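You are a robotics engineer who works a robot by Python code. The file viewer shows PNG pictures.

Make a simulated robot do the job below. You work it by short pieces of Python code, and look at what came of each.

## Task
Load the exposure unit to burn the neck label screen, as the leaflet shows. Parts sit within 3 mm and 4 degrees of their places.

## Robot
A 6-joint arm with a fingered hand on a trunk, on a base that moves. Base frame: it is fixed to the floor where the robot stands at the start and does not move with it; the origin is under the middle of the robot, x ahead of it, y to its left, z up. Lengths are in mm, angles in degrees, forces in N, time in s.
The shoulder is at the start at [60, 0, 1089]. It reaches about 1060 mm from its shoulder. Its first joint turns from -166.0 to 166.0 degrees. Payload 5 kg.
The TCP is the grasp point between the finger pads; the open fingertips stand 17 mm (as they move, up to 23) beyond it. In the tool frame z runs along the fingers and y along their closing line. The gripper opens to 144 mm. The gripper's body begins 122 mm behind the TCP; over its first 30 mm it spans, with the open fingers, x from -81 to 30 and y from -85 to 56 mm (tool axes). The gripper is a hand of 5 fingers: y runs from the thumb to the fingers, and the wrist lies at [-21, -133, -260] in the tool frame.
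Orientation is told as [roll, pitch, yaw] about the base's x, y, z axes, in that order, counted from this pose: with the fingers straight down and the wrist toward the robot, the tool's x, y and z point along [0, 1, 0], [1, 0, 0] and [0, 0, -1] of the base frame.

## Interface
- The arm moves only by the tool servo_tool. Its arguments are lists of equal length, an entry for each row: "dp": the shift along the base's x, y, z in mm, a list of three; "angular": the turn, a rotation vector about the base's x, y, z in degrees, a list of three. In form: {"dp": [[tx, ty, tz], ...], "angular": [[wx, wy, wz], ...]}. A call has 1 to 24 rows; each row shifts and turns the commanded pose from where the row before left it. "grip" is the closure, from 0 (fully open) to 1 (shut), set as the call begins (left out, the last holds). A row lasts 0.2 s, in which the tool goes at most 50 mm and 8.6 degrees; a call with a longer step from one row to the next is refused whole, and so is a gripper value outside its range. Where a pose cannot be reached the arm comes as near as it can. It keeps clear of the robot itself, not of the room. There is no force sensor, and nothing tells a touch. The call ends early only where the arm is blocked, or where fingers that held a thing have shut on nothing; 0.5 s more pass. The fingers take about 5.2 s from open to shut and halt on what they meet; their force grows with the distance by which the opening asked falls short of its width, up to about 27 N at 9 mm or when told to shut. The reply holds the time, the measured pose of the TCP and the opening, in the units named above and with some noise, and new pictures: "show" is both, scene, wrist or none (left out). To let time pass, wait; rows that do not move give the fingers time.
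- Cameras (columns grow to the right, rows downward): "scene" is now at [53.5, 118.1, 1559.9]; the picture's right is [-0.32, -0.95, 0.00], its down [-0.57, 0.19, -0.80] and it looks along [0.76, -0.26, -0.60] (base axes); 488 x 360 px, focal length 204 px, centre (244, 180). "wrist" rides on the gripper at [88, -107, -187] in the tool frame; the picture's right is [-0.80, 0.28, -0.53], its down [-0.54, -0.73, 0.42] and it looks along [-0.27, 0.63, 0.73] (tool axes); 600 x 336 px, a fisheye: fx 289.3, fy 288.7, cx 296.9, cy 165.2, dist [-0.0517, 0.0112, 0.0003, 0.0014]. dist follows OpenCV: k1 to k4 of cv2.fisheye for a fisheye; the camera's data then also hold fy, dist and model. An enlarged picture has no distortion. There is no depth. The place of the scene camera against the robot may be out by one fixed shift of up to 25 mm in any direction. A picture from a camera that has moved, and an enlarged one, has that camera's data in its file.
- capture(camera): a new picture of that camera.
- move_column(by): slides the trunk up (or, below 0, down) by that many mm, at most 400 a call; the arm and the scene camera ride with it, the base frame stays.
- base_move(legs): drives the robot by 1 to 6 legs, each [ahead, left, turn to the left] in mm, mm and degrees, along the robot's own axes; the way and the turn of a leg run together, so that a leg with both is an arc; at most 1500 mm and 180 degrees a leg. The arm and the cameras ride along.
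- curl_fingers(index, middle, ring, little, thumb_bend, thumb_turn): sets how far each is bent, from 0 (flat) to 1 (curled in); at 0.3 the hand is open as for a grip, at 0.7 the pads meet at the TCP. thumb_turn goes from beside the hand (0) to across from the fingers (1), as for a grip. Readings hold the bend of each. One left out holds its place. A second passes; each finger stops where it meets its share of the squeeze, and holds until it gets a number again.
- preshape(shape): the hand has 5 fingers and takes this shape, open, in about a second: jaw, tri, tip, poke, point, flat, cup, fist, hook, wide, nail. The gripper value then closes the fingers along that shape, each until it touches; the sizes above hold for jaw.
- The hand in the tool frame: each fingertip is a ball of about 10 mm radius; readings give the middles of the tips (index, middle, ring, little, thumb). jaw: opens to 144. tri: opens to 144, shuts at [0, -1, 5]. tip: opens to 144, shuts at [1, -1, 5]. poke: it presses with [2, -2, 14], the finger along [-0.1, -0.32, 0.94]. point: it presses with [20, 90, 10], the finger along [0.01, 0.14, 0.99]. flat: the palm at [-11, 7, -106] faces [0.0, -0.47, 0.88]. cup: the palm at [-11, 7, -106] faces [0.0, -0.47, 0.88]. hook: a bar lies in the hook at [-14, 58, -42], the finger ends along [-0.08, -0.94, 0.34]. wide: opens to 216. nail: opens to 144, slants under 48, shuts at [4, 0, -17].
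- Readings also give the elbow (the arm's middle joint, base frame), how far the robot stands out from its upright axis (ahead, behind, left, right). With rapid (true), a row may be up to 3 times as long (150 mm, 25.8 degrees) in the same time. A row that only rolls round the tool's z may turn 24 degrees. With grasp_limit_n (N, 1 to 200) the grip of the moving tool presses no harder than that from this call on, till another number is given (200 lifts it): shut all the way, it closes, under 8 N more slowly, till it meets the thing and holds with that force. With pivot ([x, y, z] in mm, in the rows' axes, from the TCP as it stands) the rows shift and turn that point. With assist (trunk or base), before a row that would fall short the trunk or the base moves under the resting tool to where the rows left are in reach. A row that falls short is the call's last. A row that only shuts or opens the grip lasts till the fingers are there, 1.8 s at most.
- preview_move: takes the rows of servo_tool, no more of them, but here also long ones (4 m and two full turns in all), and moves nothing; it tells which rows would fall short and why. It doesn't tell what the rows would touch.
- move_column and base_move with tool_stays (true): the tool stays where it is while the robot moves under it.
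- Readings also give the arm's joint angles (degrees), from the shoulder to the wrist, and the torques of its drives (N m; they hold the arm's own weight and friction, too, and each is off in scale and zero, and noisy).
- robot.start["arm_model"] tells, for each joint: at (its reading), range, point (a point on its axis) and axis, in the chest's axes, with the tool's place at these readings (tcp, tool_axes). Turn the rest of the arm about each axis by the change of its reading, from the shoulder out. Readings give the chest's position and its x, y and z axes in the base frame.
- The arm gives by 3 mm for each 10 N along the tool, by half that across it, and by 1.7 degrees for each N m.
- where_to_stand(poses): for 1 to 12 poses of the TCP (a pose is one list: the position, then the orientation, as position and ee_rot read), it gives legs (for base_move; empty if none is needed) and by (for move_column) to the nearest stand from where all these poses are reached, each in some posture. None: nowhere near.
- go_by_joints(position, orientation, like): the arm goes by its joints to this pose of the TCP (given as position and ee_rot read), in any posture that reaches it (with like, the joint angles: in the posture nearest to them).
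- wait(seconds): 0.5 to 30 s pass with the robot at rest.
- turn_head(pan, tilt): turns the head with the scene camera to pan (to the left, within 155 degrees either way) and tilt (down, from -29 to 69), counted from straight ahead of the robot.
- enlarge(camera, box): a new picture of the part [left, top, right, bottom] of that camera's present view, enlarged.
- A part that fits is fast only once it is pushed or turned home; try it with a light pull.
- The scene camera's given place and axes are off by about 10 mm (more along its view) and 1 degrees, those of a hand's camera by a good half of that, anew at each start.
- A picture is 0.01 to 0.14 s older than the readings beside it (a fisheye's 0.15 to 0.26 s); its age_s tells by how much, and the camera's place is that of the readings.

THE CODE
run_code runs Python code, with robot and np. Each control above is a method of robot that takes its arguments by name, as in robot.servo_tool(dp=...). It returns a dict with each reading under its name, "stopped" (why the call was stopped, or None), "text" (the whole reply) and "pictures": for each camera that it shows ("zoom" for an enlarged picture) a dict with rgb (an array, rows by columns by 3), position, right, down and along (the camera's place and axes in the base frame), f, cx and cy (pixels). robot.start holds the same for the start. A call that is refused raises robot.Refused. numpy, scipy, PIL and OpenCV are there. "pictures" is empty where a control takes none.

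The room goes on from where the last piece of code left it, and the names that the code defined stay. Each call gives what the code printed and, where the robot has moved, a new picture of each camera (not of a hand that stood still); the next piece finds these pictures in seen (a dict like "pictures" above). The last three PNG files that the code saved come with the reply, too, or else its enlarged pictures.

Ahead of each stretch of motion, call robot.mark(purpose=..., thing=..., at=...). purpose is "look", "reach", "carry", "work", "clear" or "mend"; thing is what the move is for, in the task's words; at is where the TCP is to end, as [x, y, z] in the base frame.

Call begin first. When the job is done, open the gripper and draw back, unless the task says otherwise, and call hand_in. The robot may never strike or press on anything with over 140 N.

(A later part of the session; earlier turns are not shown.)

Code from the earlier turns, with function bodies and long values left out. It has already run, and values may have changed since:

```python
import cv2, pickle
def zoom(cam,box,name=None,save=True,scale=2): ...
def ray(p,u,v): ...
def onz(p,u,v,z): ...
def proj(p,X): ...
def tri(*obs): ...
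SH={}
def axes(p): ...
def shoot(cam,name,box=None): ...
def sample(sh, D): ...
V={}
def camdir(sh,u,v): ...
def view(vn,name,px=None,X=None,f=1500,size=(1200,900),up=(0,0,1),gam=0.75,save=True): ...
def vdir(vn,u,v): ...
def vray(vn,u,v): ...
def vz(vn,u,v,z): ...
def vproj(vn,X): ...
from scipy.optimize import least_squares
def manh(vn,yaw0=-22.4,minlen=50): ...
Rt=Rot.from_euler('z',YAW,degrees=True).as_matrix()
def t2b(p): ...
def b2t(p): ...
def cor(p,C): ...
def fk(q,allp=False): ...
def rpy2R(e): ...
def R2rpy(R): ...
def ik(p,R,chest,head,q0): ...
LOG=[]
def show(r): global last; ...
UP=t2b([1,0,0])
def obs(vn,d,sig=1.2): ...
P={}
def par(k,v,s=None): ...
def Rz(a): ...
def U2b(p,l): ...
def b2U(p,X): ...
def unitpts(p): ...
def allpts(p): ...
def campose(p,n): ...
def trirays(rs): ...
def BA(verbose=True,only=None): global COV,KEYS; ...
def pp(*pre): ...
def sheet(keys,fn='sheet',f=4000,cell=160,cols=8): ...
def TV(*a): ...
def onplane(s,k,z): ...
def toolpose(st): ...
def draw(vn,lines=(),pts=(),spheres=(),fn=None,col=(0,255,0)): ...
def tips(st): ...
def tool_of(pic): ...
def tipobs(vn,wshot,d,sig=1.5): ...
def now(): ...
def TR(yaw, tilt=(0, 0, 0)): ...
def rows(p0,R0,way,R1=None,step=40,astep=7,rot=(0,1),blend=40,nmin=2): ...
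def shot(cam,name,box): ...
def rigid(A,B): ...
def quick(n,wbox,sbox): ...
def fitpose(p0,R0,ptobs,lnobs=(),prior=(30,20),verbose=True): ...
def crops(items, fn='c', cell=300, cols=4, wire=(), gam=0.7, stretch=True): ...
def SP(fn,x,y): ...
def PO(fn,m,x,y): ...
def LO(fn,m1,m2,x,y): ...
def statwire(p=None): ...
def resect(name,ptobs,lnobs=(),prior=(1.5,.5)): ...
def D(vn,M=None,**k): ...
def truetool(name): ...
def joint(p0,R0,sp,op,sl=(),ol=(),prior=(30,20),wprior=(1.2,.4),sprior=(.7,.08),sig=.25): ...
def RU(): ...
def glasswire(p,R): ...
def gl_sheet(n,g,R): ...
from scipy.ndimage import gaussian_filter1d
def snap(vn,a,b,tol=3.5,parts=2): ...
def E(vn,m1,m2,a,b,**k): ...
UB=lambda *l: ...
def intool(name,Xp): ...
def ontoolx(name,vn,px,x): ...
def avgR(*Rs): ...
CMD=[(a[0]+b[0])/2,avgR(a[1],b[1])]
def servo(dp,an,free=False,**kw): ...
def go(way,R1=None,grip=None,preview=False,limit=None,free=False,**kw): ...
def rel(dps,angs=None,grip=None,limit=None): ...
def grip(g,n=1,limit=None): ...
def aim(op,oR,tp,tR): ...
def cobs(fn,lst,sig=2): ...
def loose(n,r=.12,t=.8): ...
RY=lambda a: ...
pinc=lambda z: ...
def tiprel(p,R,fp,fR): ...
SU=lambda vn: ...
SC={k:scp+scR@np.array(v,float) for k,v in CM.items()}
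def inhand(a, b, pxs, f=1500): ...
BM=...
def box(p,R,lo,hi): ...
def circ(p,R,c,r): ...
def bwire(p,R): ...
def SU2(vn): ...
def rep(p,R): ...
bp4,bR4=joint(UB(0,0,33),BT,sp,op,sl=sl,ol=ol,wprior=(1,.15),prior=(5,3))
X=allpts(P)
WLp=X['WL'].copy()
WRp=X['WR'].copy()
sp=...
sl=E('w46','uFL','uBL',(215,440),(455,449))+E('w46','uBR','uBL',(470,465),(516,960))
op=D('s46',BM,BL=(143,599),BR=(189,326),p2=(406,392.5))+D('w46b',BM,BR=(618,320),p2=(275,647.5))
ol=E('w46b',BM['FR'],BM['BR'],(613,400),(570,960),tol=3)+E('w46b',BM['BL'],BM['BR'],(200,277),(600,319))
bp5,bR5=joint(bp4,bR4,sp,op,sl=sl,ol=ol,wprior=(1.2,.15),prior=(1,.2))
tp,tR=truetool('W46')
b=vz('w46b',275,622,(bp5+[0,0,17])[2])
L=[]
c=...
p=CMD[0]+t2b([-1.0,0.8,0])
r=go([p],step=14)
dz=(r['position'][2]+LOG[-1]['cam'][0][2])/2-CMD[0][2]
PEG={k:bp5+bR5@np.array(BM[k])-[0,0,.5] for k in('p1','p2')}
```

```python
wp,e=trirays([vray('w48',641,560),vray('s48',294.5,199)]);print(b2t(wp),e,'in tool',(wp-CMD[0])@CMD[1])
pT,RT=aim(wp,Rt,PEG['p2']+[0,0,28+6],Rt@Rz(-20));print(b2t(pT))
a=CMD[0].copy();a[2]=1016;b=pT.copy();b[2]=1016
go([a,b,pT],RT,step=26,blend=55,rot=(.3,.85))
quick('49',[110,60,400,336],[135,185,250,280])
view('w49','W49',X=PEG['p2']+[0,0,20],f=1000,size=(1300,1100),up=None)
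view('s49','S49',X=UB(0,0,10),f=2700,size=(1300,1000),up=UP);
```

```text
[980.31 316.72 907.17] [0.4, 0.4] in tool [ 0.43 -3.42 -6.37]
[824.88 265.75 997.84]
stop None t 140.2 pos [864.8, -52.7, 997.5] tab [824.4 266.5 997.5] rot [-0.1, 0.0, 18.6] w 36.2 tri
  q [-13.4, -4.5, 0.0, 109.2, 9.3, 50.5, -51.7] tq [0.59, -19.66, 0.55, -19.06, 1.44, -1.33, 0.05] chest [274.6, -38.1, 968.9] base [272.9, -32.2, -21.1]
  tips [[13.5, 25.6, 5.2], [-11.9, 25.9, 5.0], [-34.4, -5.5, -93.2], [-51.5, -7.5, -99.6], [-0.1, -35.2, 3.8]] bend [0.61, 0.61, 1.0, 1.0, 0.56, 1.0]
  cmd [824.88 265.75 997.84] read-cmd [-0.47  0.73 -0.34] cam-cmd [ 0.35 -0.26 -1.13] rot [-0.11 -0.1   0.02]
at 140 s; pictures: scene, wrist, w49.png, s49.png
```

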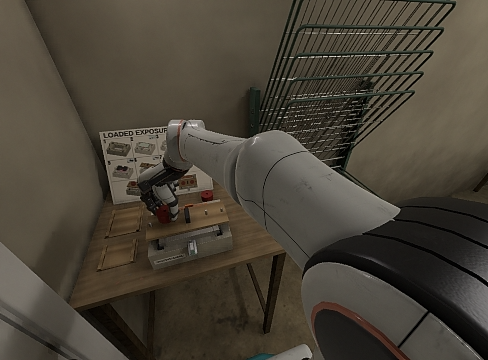

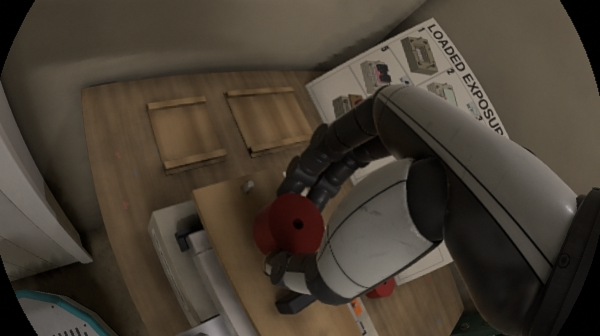

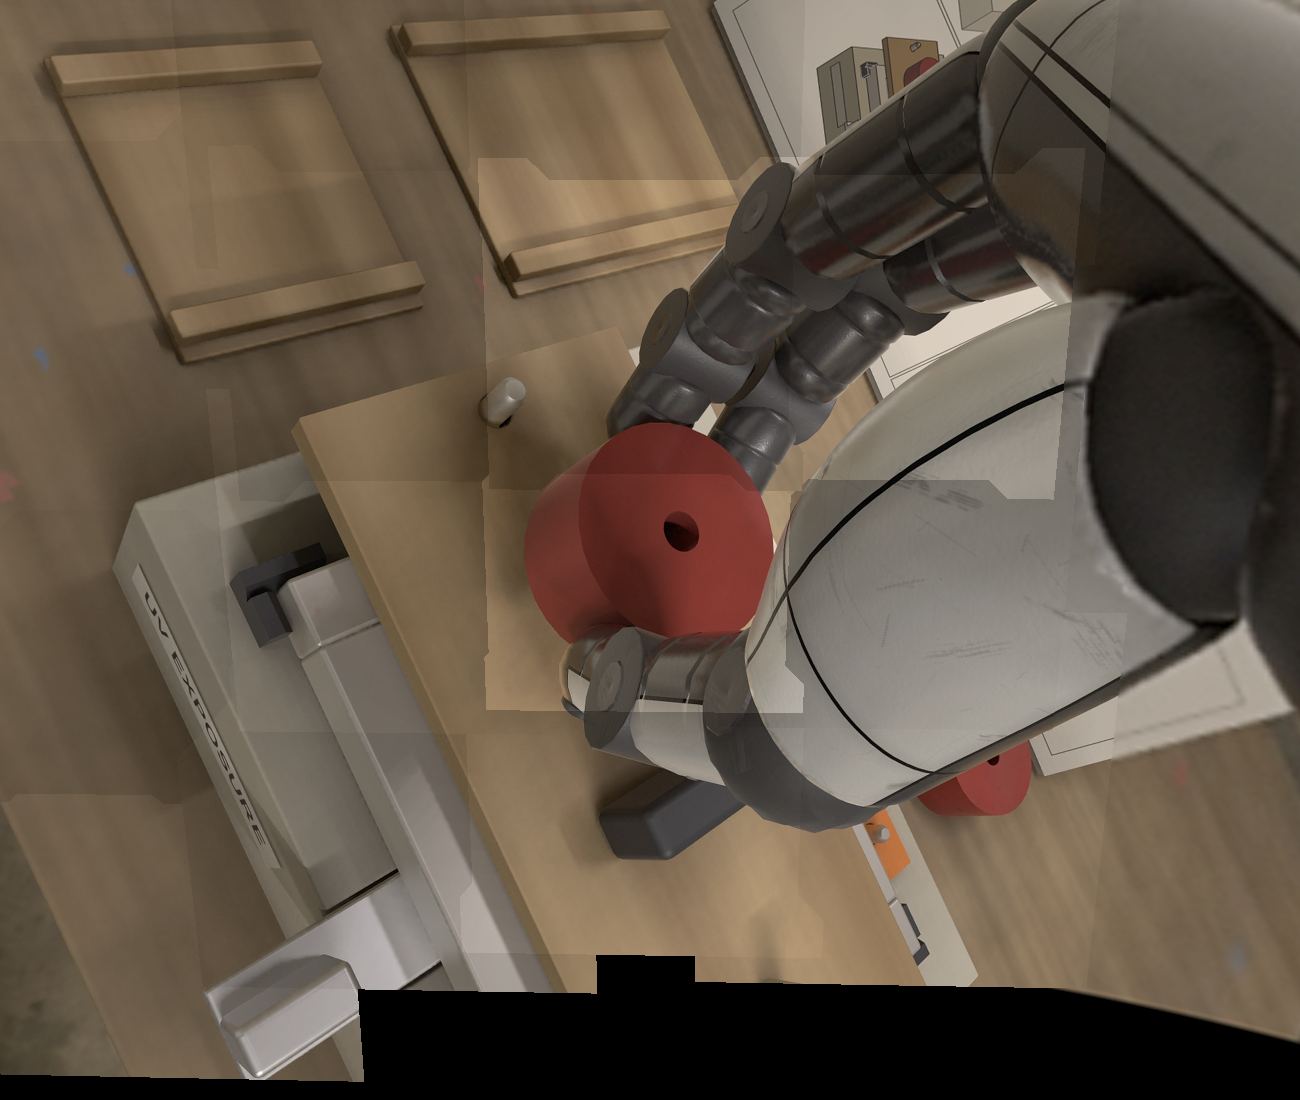

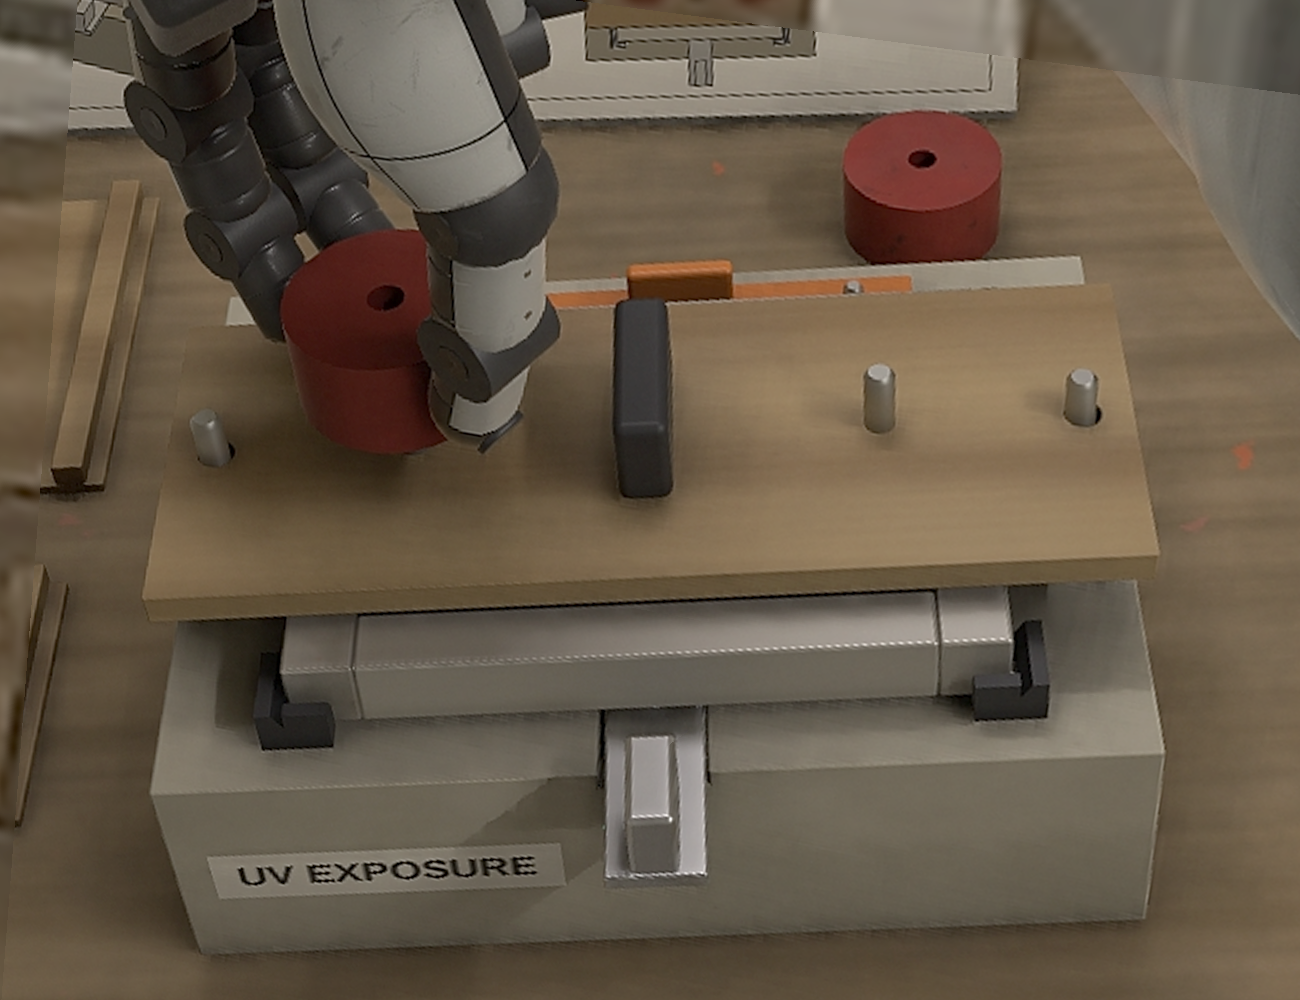

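```python
sp=SU2('s49')+D('s49',dowL=(205,415),dowR=(1082,375),uBL=(230,297),uBR=(1080,256))+D('s49',SC,cFL=(281,673),cFR=(1012,641))
sp+=D('w49',uFL=(135,502),uFLb=(113,567),dowL=(513.5,390),uBR=(978,976),pinR=(882.5,834))+D('w49',SC,cFL=(286,581))
sp+=D('s46',uFL=(151,795),uFLb=(203,954),dowL=(205.5,416),uBL=(229,296),WL=(306.5,265.5))+D('w46',uBL=(468,449),WL=(645,549.5),pinL=(411,933))+D('w46b',dowL=(333.5,330.5))+D('s46',SC,cFL=(281,673))+D('w46',SC,cBL=(310,613))
sp+=D('w47',uBL=(471,421))+D('w47',SC,cBL=(297,610))
sl=E('w46','uFL','uBL',(215,440),(455,449))+E('w46','uBR','uBL',(470,465),(516,960))+E('w49','uFL','uBL',(145,499),(290,455))+E('w47','uFL','uBL',(190,403),(440,419))+E('w47','uBR','uBL',(473,435),(547,1000))
op=D('s46',BM,BL=(143,599),BR=(189,326),p2=(406,392.5))+D('w46b',BM,BR=(618,320),p2=(275,647.5))+D('w47',BM,BR=(154,273))
op+=D('s49',BM,BL=(143,599),FL=(1160,555),FR=(1110,284),p1=(879.5,370.5))+D('w49',BM,BL=(301,417),BR=(616,326))
ol=E('w46b',BM['FR'],BM['BR'],(613,400),(570,960),tol=3)+E('w46b',BM['BL'],BM['BR'],(200,277),(600,319))+E('w49',BM['BL'],BM['BR'],(310,415),(450,374))+E('w49',BM['FR'],BM['BR'],(856,835),(922,975))+E('w47',BM['FR'],BM['BR'],(164,410),(202,1080))+E('w47',BM['BL'],BM['BR'],(10,254),(145,272))
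bp6,bR6=joint(bp4,bR4,sp,op,sl=sl,ol=ol,wprior=(1.2,.15),prior=(1,.2));rep(bp6,bR6)
PEG={k:bp6+bR6@np.array(BM[k]) for k in('p1','p2')}
BS={k:bp6+bR6@np.array(v) for k,v in BM.items()}
w0=vz('w47',650,557.5,WLp[2]);rng=np.linalg.norm(w0-SH['W47']['o']);print('on table',b2t(w0),rng)
o,d=vray('w49',681.5,531.5);wa=o+d*rng
wb,e=trirays([vray('w49',681.5,531.5),vray('s49',385.5,297.5)])
print('range-based',b2t(wa-PEG['p2']),'tri',b2t(wb-PEG['p2']),e)
wR=SH['W49']['R']@SH['W47']['R'].T;print('axis',b2t(wR[:,2]))
def wwire(p,R,r=25): return [circ(p,R,(0,0,0),r),circ(p,R,(0,0,-28),r),circ(p,R,(0,0,0),4.5)]
crops([('W49',wa-[0,0,14],1900,''),('S49',wa-[0,0,14],5500,'')],cell=620,cols=2,wire=wwire(wa,wR))
crops([('W47',w0-[0,0,14],1900,''),('S49',WRp-[0,0,14],7000,'')],fn='d',cell=620,cols=2,wire=wwire(w0,np.eye(3))+wwire(WRp,np.eye(3)))
```

```text
S46 shift [-0.48 -0.14 -0.06  0.08  0.04 -0.05]
S49 shift [-0.63 -0.45  0.25  0.03  0.03  0.03]
W46 shift [-0.48 -0.88  2.44  0.02 -0.03 -0.05]
W47 shift [-0.94  0.15  0.66  0.05  0.09  0.  ]
W49 shift [-1.48  0.27  2.26  0.09 -0.06 -0.03]
pose [822.2  203.81 952.43] in unit [-0.3  -0.68 34.13] rpy [ 0.06 -0.12 90.1 ] sd [0.18 0.1  0.23 0.09 0.13 0.07]
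 res [0.3 0.1 0.4 0.6 0.5 0.7 0.5 0.1 0.2 0.6 0.3 0.2 0.1 0.1 0.1 0.7 0.7 0.3
 0.5 0.4 0.2 0.4 0.2 0.3 0.3 0.2 0.5 0.3 0.1 0.4 0.1 0.2 0.4 0.2 0.1 0.1
 0.2 0.3 0.5 0.4 0.7 0.1] [-0.   0.  -0.2 -0.1 -0.1 -0.1 -0.1 -0.1 -0.1 -0.  -0.1 -0.  -0.  -0.1
 -0.  -0.  -0.2 -0.3 -0.   0.  -0.1 -0.1]
{'h1': array([  -0.11, -112.88,   33.89]), 'h2': array([ -0.49, 111.52,  34.37]), 'p1': array([ -0.18, -60.71,  52.  ]), 'p2': array([-0.38, 59.29, 52.26])}
on table [982.19 317.37 876.84] 224.68180595844683
range-based [-0.23  1.34 34.73] tri [ 2.69  1.5  30.7 ] [0.2, 0.2]
axis [-0. -0.  1.]
at 140 s; pictures: c.png, _t.png, d.png
```

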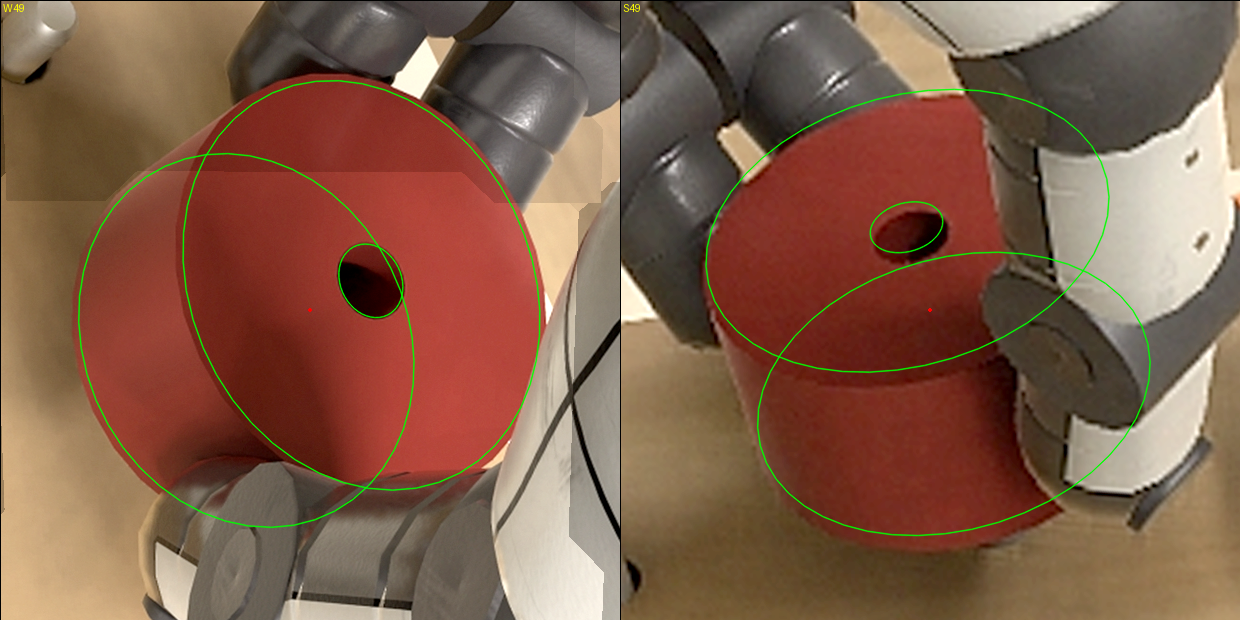

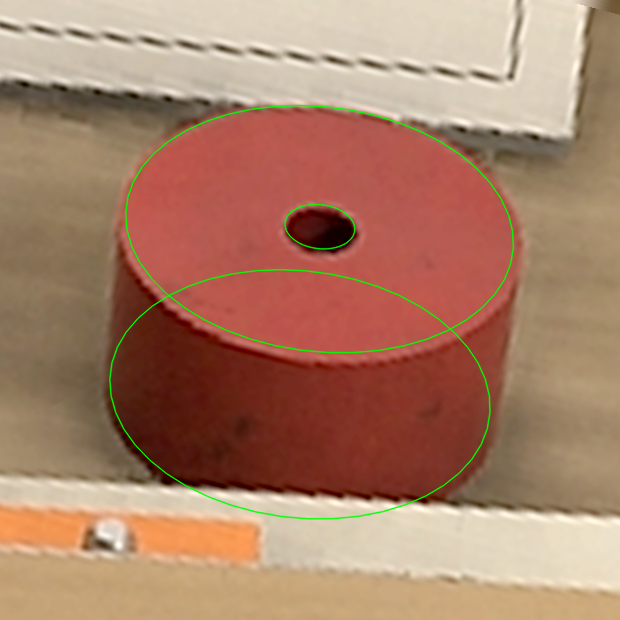

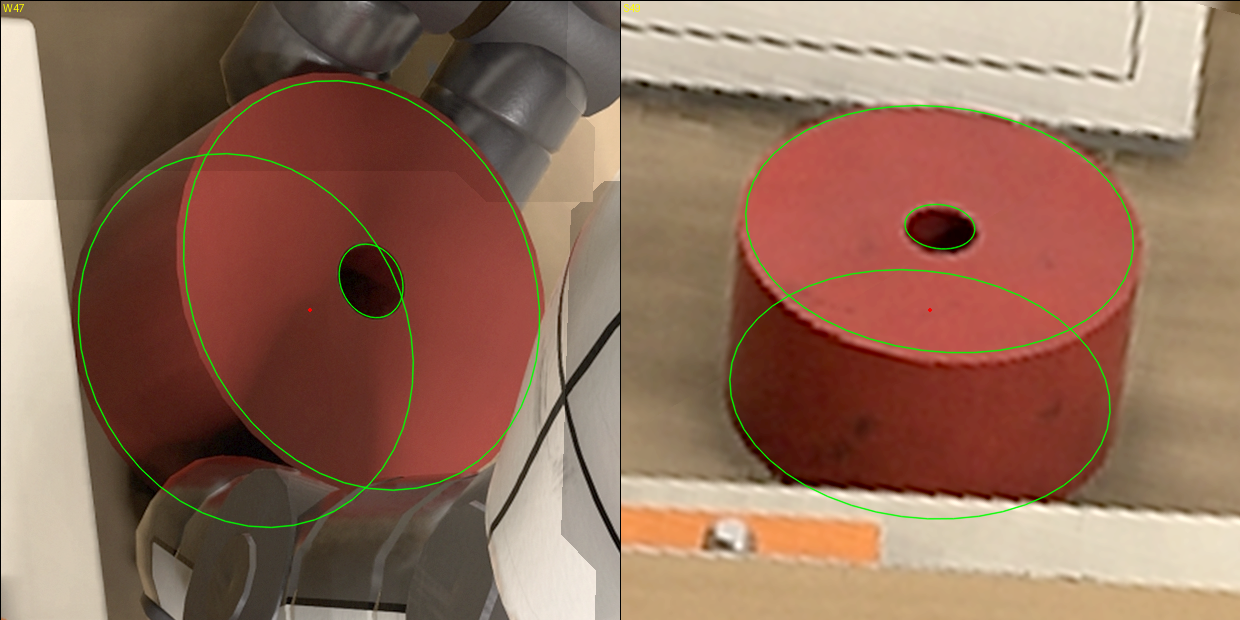

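```python
print(vproj('s49',PEG['p2']),vproj('s49',PEG['p1']),vproj('s49',X['dowL']))
RNG=226.3
wa=o+d*RNG
pT=CMD[0]+(PEG['p2']+[0,0,28+1.5]-wa);print(b2t(pT-CMD[0]))
go([pT],step=3)
quick('50',[110,60,400,336],[135,185,250,280])
view('w50','W50',X=PEG['p2']+[0,0,20],f=1000,size=(1300,1100),up=None)
view('s50','S50',X=UB(0,0,10),f=2700,size=(1300,1000),up=UP);
```

```text
[407.36 393.98] [879.32 371.95] [205.57 417.75]
[-0.74 -1.35 -3.94]
stop None t 140.9 pos [865.4, -52.6, 993.5] tab [824.9 266.8 993.5] rot [-0.1, -0.1, 18.6] w 36.7 tri
  q [-13.4, -4.5, 0.0, 109.6, 9.8, 50.0, -51.9] tq [0.23, -20.47, 0.75, -18.89, 1.28, -1.27, 0.09] chest [274.5, -38.1, 968.9] base [272.9, -32.2, -21.1]
  tips [[12.9, 26.3, 6.0], [-11.9, 25.9, 5.0], [-34.4, -5.5, -93.2], [-51.5, -7.5, -99.6], [-0.1, -35.2, 3.8]] bend [0.61, 0.61, 1.0, 1.0, 0.56, 1.0]
  cmd [824.13 264.4  993.9 ] read-cmd [ 0.8   2.39 -0.4 ] cam-cmd [-0.18  0.35 -0.72] rot [-0.09 -0.09 -0.07]
at 141 s; pictures: scene, wrist, w50.png, s50.png
```

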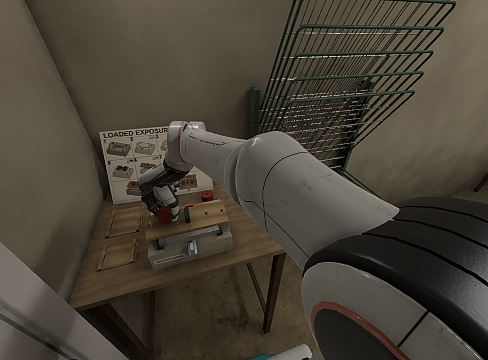

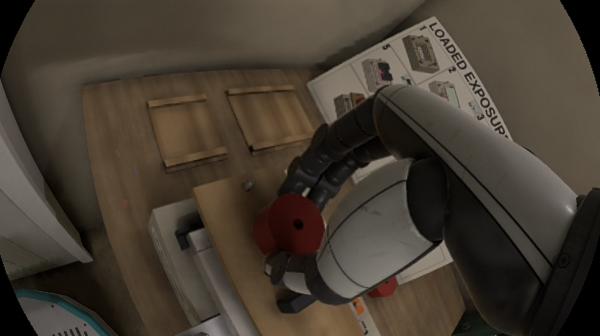

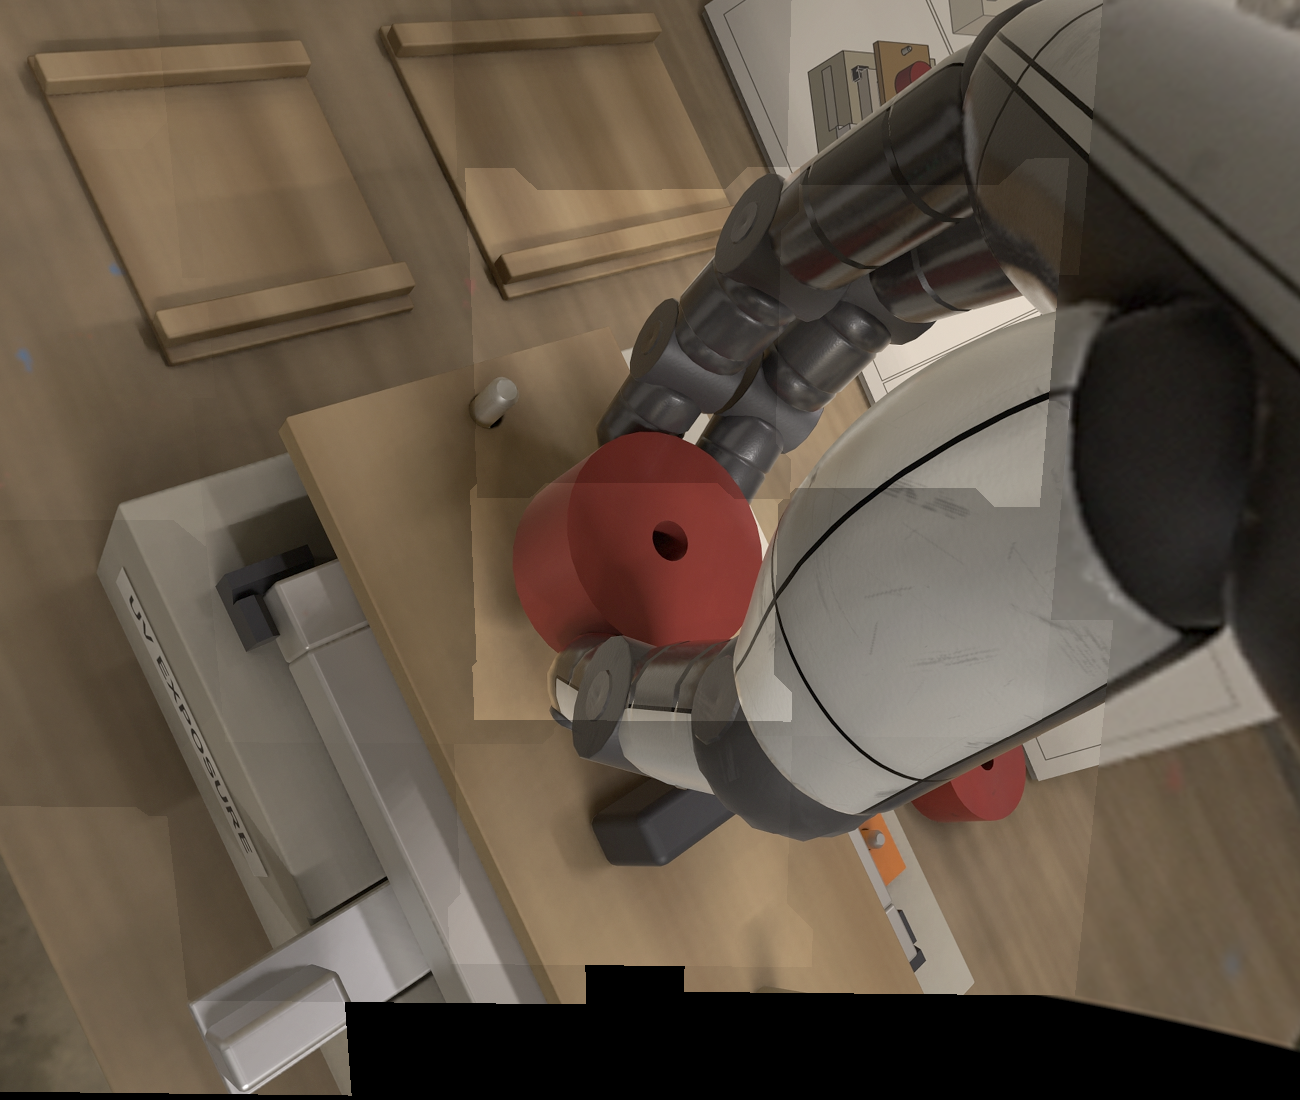

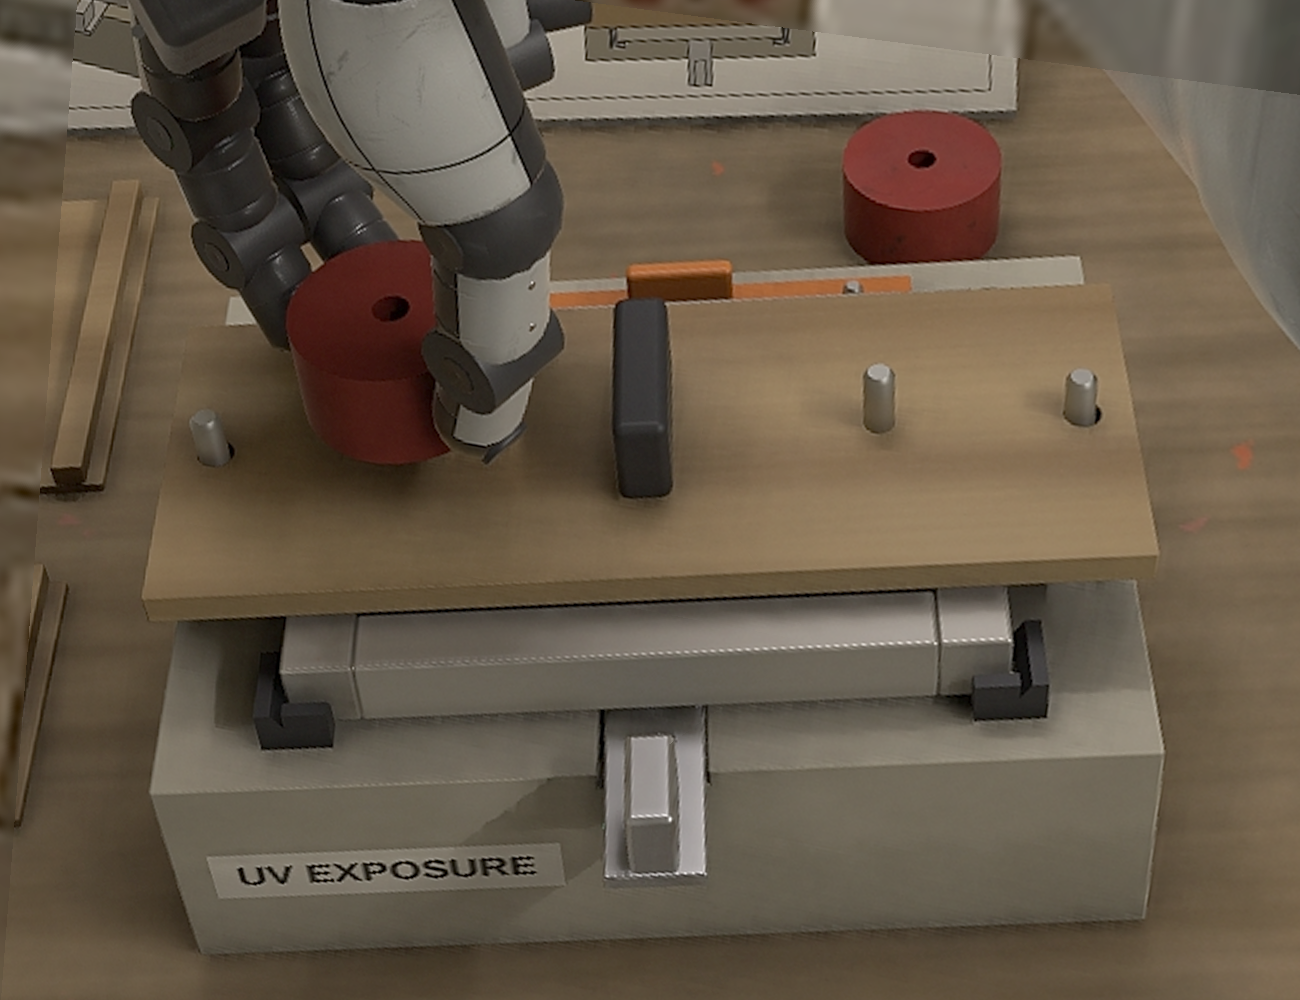

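```python
resect('W50',D('w50',uFL=(121,505),uFLb=(98,572),dowL=(504.5,390),uBR=(974,984),pinR=(877.5,839))+D('w50',SC,cFL=(272,585))+D('w50',BS,BL=(288,417),BR=(608,326)),E('w50','uFL','uBL',(131,502),(280,456))+E('w50',BS['BL'],BS['BR'],(298,415),(440,373))+E('w50',BS['FR'],BS['BR'],(851,842),(917,982)),prior=(1.5,.15))
o,d=vray('w50',670,540.5);wa=o+d*RNG;err=b2t(wa-PEG['p2']);print(err)
SH['S50']['o'],SH['S50']['R']=SH['S49']['o'],SH['S49']['R'];print('scene',b2t(vz('s49',390.5,308.5,wa[2])-vz('s49',406,392,PEG['p2'][2])))
if np.hypot(*err[:2])<1.0:
    go([CMD[0]+t2b([-err[0]*.5,-err[1]*.5,-6.5])],step=2)
    quick('51',[110,60,400,336],[135,185,250,280])
    view('s51','S51',X=UB(0,0,10),f=2700,size=(1300,1000),up=UP);
```

```text
W50 shift [ 0.01 -0.72  2.19  0.14 -0.07  0.19] res [0.6 0.3 0.2 0.3 0.8 1.1 0.5 0.3] [-0.  -0.   0.1  0.1 -0.3 -0.3]
[ 1.    0.17 29.87]
scene [-1.42 -0.13 29.87]
at 141 s; pictures: none, as the robot has not moved
```

```python
W=wwire(wa,wR,26)+[circ(PEG['p2'],np.eye(3),(0,0,0),2.75),circ(PEG['p2'],np.eye(3),(0,0,-18),3.9),circ(X['dowL'],np.eye(3),(0,0,0),2.75),circ(BS['h2'],np.eye(3),(0,0,0),4.5)]
crops([('S50',wa,12000,'hole'),('S50',X['dowL']-[0,0,6],12000,'dow'),('S46',PEG['p2']-[0,0,8],12000,'peg'),('S46',X['dowL']-[0,0,6],12000,'dow'),
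('W50',wa,4000,'hole'),('W50',X['dowL']-[0,0,6],4000,'dow'),('W46',PEG['p2']-[0,0,8],2000,'peg'),('W46',X['dowL']-[0,0,6],2200,'dow'),
('W47',PEG['p2']-[0,0,8],1400,'peg'),('W48',PEG['p2']-[0,0,8],2000,'peg'),('W45',bp4+bR4@np.array(BM['p1'])-[0,0,8],3000,'peg'),('S50',wa-[0,0,14],3500,'')],cell=330,cols=4,wire=W)
```

```text
at 141 s; pictures: _t.png, c.png
```

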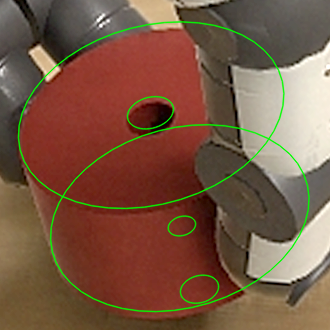

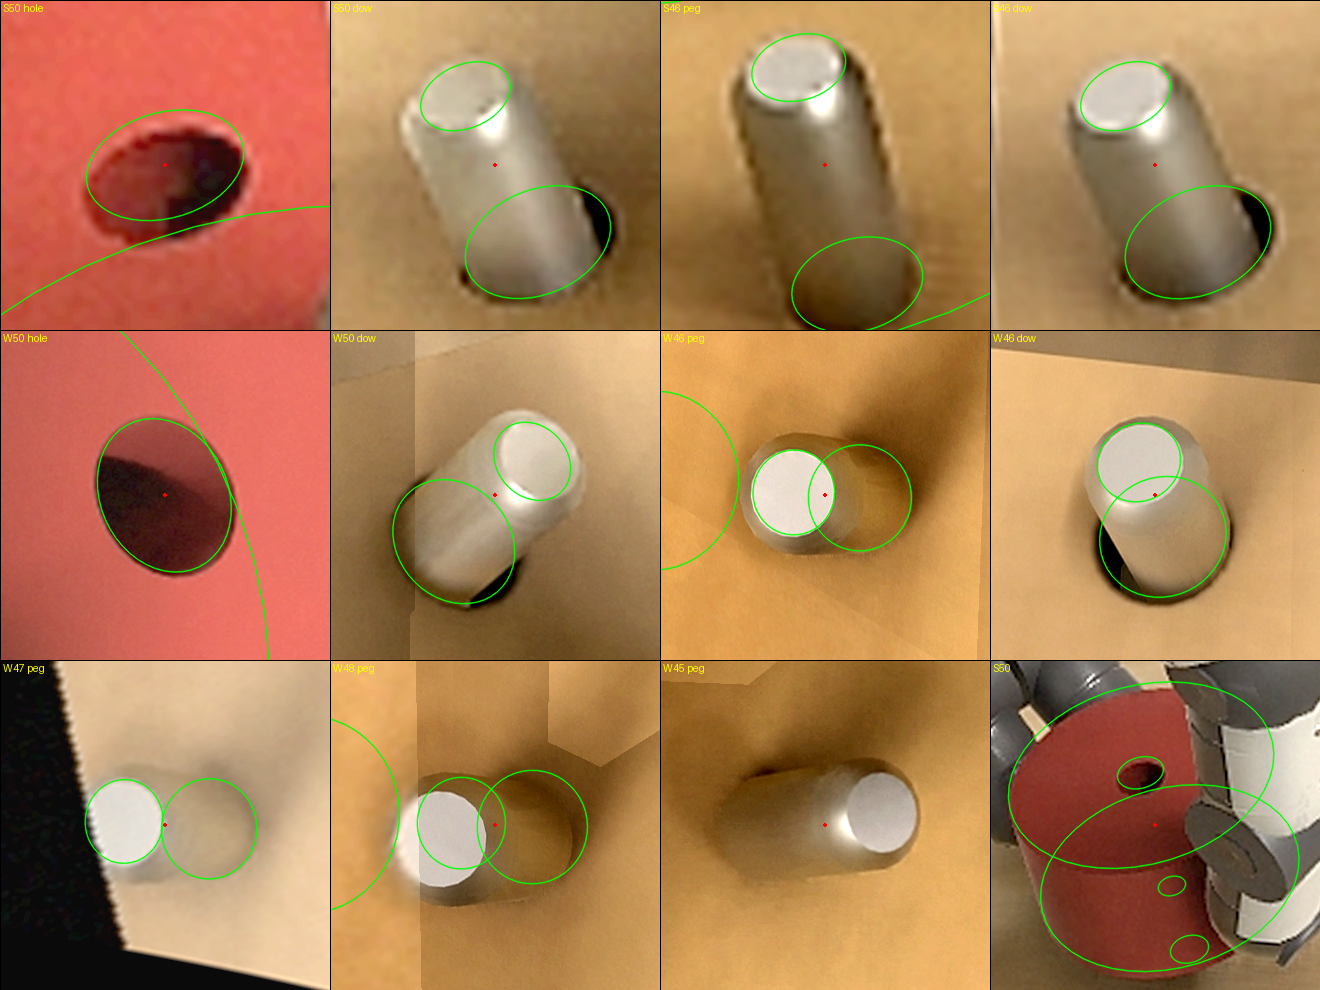

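```python
def redfit(name,p,R=np.eye(3),r=26,h=28,fix=None,verbose=True):
    # silhouette of the red cylinder against non-red background
    rg=np.linalg.norm(p-SH[name]['o']);vn='_r'+name;view(vn,name,X=p-[0,0,14],f=8*rg,size=(700,700),up=UP,save=False,gam=1)
    im=V[vn]['rgb'].astype('f4');red=cv2.GaussianBlur((im[...,0]-im[...,1])/(im[...,0]+im[...,1]+8),(0,0),1.);G=cv2.GaussianBlur(im[...,1],(0,0),1.)
    obs=[];o=SH[name]['o']
    for z in (0,-1):
        for t in np.linspace(0,2*np.pi,120,endpoint=False):
            n=R@np.array([np.cos(t),np.sin(t),0]);Q=p+r*n+R[:,2]*z*h;fac=n@(o-Q)/np.linalg.norm(o-Q)
            if (z==0 and fac>-.02) or (z<0 and fac<.05): continue
            a=vproj(vn,Q);tg=vproj(vn,Q+np.cross(R[:,2],n))-a;nn=np.array([tg[1],-tg[0]]);nn/=np.linalg.norm(nn)
            if nn@(vproj(vn,Q+n)-a)<0: nn=-nn
            off=np.arange(-24,24.01,.25);q=a+off[:,None]*nn
            f=lambda I:cv2.remap(I,(q[:,0:1]-.5).astype('f4'),(q[:,1:2]-.5).astype('f4'),cv2.INTER_LINEAR)[:,0]
            pr=f(red);pg=f(G)
            if pr[:10].mean()<.25 or pr[-10:].mean()>.17 or pg[-30:].mean()-pg[:30].mean()<14: continue
            g=gaussian_filter1d(pg,5,order=1);g[np.abs(off)>17]=0;k=g.argmax()
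            if pr[max(0,k-24)]<.22: continue
            obs.append((t,z,q[k],nn))
    return vn,obs
def cylres(vn,obs,p,R,r,h): return np.array([(vproj(vn,p+R@np.array([r*np.cos(t),r*np.sin(t),z*h]))-q)@nn/8 for t,z,q,nn in obs])
OB={}
for n,p in [('W1',WLp),('W13',WLp),('W14',WLp),('W29',WLp),('W33',WLp),('W46',WLp),('W47',w0),('W39b',WRp),('W1',WRp),('S49',WRp),('S50',WRp),('W50',wa),('S50',wa-[0,0,1.5])]:
    vn,ob=redfit(n,p);OB[n]=(vn,ob)
    if len(ob)<20: print(n,len(ob));continue
    s=least_squares(lambda x:np.r_[cylres(vn,ob,p+t2b([x[0],x[1],0]),np.eye(3),x[2],x[3])/.1,(x[3]-28)/1],[0,0,26,28],loss='soft_l1')
    print(n,len(ob),sum(o[1]<0 for o in ob),s.x.round(2),'rms',(np.median(np.abs(s.fun))*.1).round(2),np.sqrt(np.diag(np.linalg.inv(s.jac.T@s.jac))).round(2))
```

```text
W1 81 40 [-0.29 -0.05 26.   27.87] rms 0.04 [0.08 0.03 0.06 0.31]
W13 86 22 [-0.31 -0.7  25.95 28.03] rms 0.07 [0.05 0.03 0.03 0.25]
W14 82 18 [ 0.2   0.04 25.98 27.6 ] rms 0.04 [0.05 0.02 0.03 0.24]
W29 73 10 [-0.37 -0.06 25.93 27.8 ] rms 0.03 [0.05 0.02 0.03 0.32]
W33 62 0 [-0.38 -0.06 26.04 28.  ] rms 0.03 [0.05 0.02 0.03 1.  ]
W46 75 26 [-0.41 -0.32 26.01 27.8 ] rms 0.03 [0.06 0.03 0.05 0.25]
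W47 54 20 [-0.25  0.48 25.84 28.14] rms 0.2 [0.12 0.09 0.11 0.48]
W39b 65 22 [-1.4  -0.89 25.99 28.34] rms 0.04 [0.04 0.05 0.05 0.68]
W1 104 51 [-0.23 -0.11 26.02 27.87] rms 0.05 [0.05 0.02 0.03 0.21]
S49 76 36 [-0.89 -0.18 25.94 27.79] rms 0.09 [0.07 0.02 0.04 0.14]
S50 79 38 [-0.78 -0.16 25.93 27.91] rms 0.11 [0.07 0.03 0.04 0.15]
W50 64 25 [ 0.01 -0.01 26.06 28.25] rms 0.11 [0.13 0.06 0.11 0.48]
S50 14
at 141 s; pictures: none, as the robot has not moved
```

```python
RNG=226.0
rel([[-.6,-.1,-.4],[-.2,0,-1.1],[0,0,-1.5],[0,0,-1.5],[0,0,-1.5],[0,0,-.8]])
quick('51',[110,60,400,336],[135,185,250,280])
view('w51','W51',X=PEG['p2']+[0,0,20],f=1000,size=(1300,1100),up=None)
view('s51','S51',X=UB(0,0,10),f=2700,size=(1300,1000),up=UP);
```

```text
stop None t 142.5 pos [863.7, -53.5, 987.0] tab [823.7 265.3 987. ] rot [-0.1, -0.1, 18.6] w 36.7 tri
  q [-13.2, -4.4, 0.0, 110.5, 10.6, 49.0, -52.4] tq [1.4, -19.93, -0.03, -17.86, 0.9, -1.44, -0.15] chest [274.6, -38.0, 968.9] base [273.0, -32.2, -21.1]
  tips [[12.9, 26.3, 6.0], [-11.9, 25.9, 5.0], [-34.4, -5.5, -93.2], [-51.5, -7.5, -99.6], [1.0, -36.0, 5.1]] bend [0.61, 0.61, 1.0, 1.0, 0.56, 1.0]
  cmd [823.33 264.3  987.1 ] read-cmd [ 0.34  1.03 -0.1 ] cam-cmd [ 0.58 -0.24  0.38] rot [-0.06 -0.17  0.01]
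at 142 s; pictures: scene, wrist, w51.png, s51.png
```

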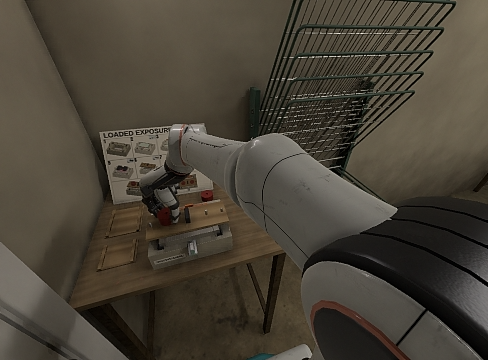

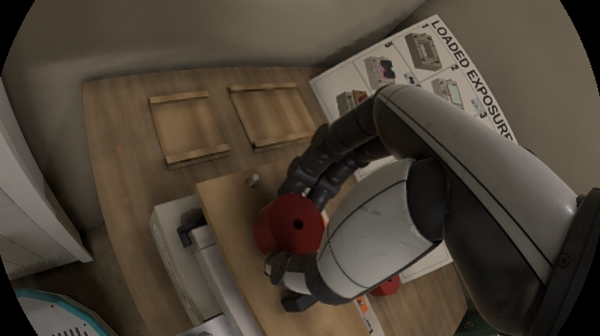

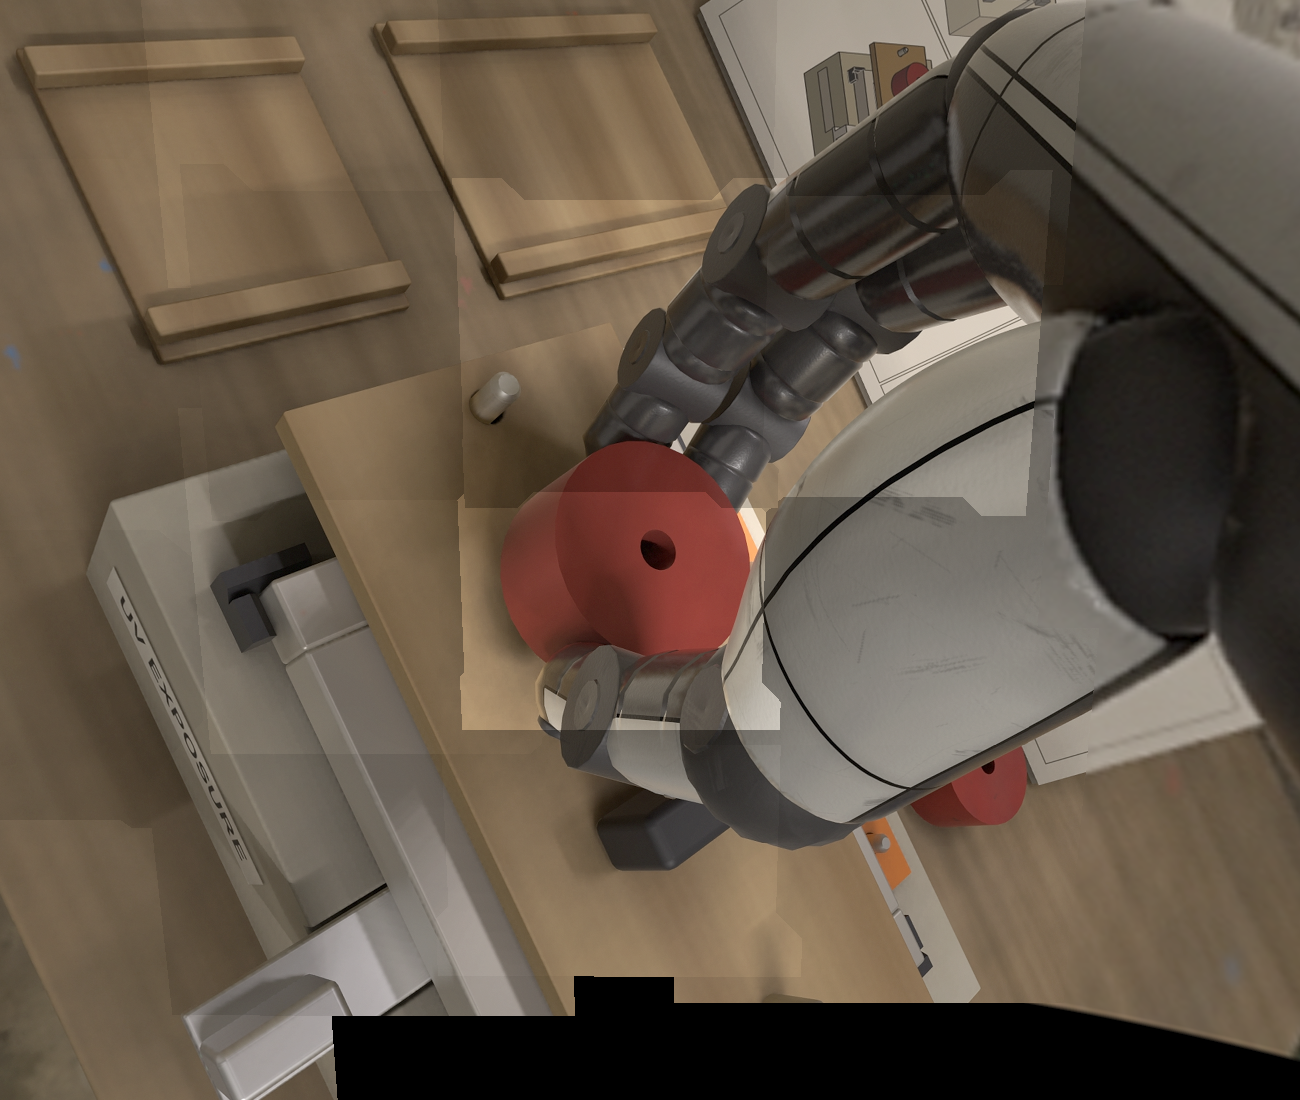

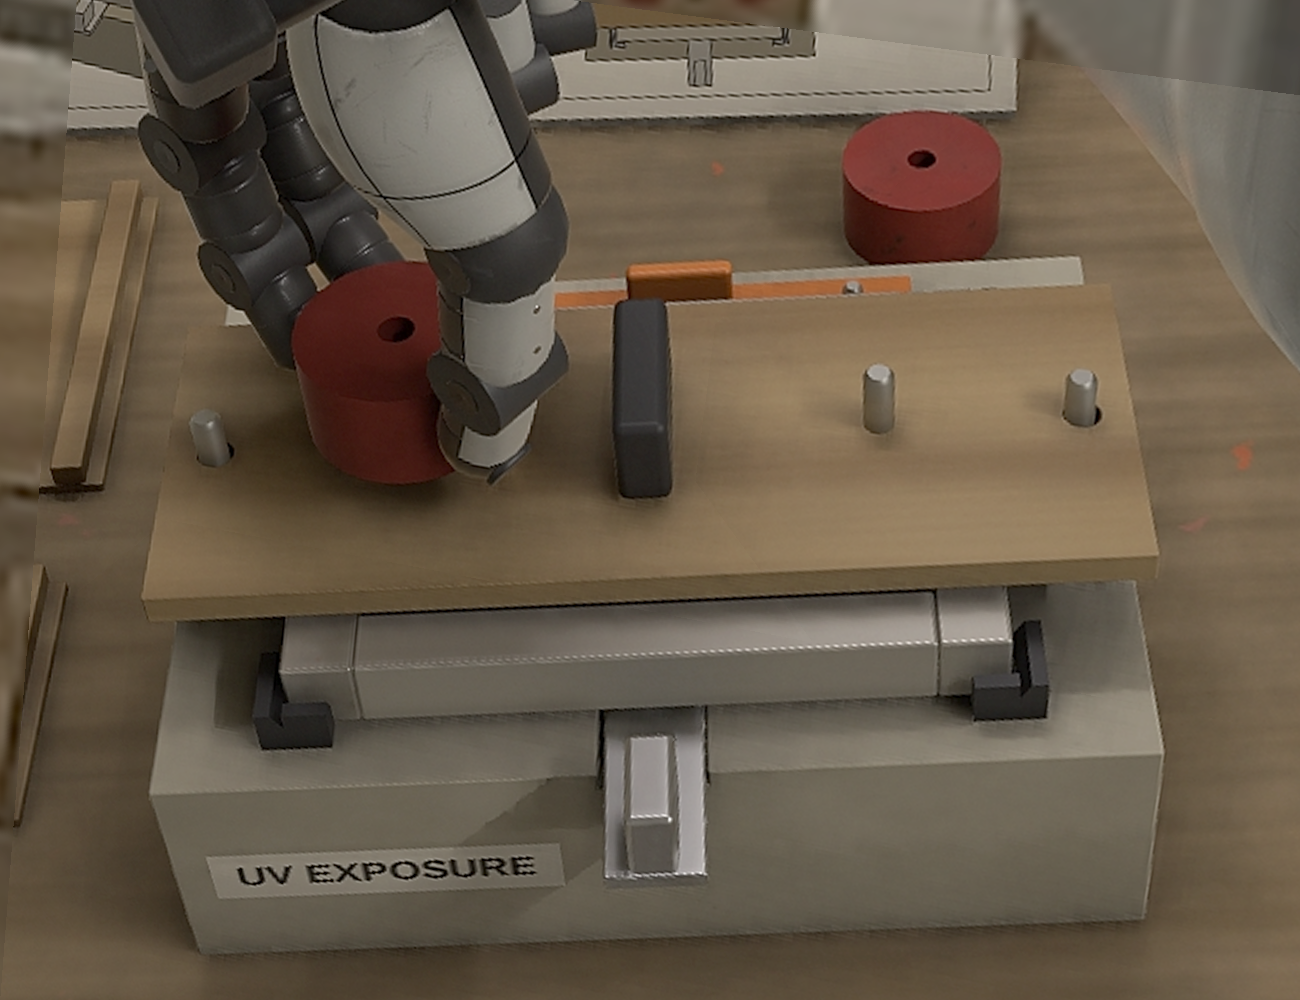

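```python
go([CMD[0]+t2b([0,0.1,-14.3])],step=4)
quick('52',[110,60,400,336],[135,185,250,280])
view('w52','W52',X=PEG['p2']+[0,0,0],f=1000,size=(1300,1100),up=None)
view('s52','S52',X=UB(0,0,10),f=2700,size=(1300,1000),up=UP)
print(vproj('s49',PEG['p2']+[0,0,10]))
```

```text
stop None t 143.8 pos [864.0, -53.7, 973.6] tab [824.  265.3 973.6] rot [-0.2, -0.2, 18.6] w 36.7 tri
  q [-13.3, -4.0, 0.0, 112.0, 12.1, 46.8, -52.9] tq [0.6, -18.03, 0.49, -15.77, 0.78, -1.16, 0.0] chest [274.4, -38.0, 969.0] base [272.9, -32.2, -21.1]
  tips [[12.9, 26.3, 6.0], [-13.7, 26.3, 5.2], [-34.4, -5.5, -93.2], [-51.5, -7.5, -99.6], [-0.4, -36.4, 4.1]] bend [0.61, 0.61, 1.0, 1.0, 0.56, 1.0]
  cmd [823.33 264.4  972.8 ] read-cmd [0.7  0.86 0.8 ] cam-cmd [0.26 1.04 1.57] rot [-0.   -0.22  0.01]
[402.25 365.36]
at 144 s; pictures: scene, wrist, w52.png, s52.png
```

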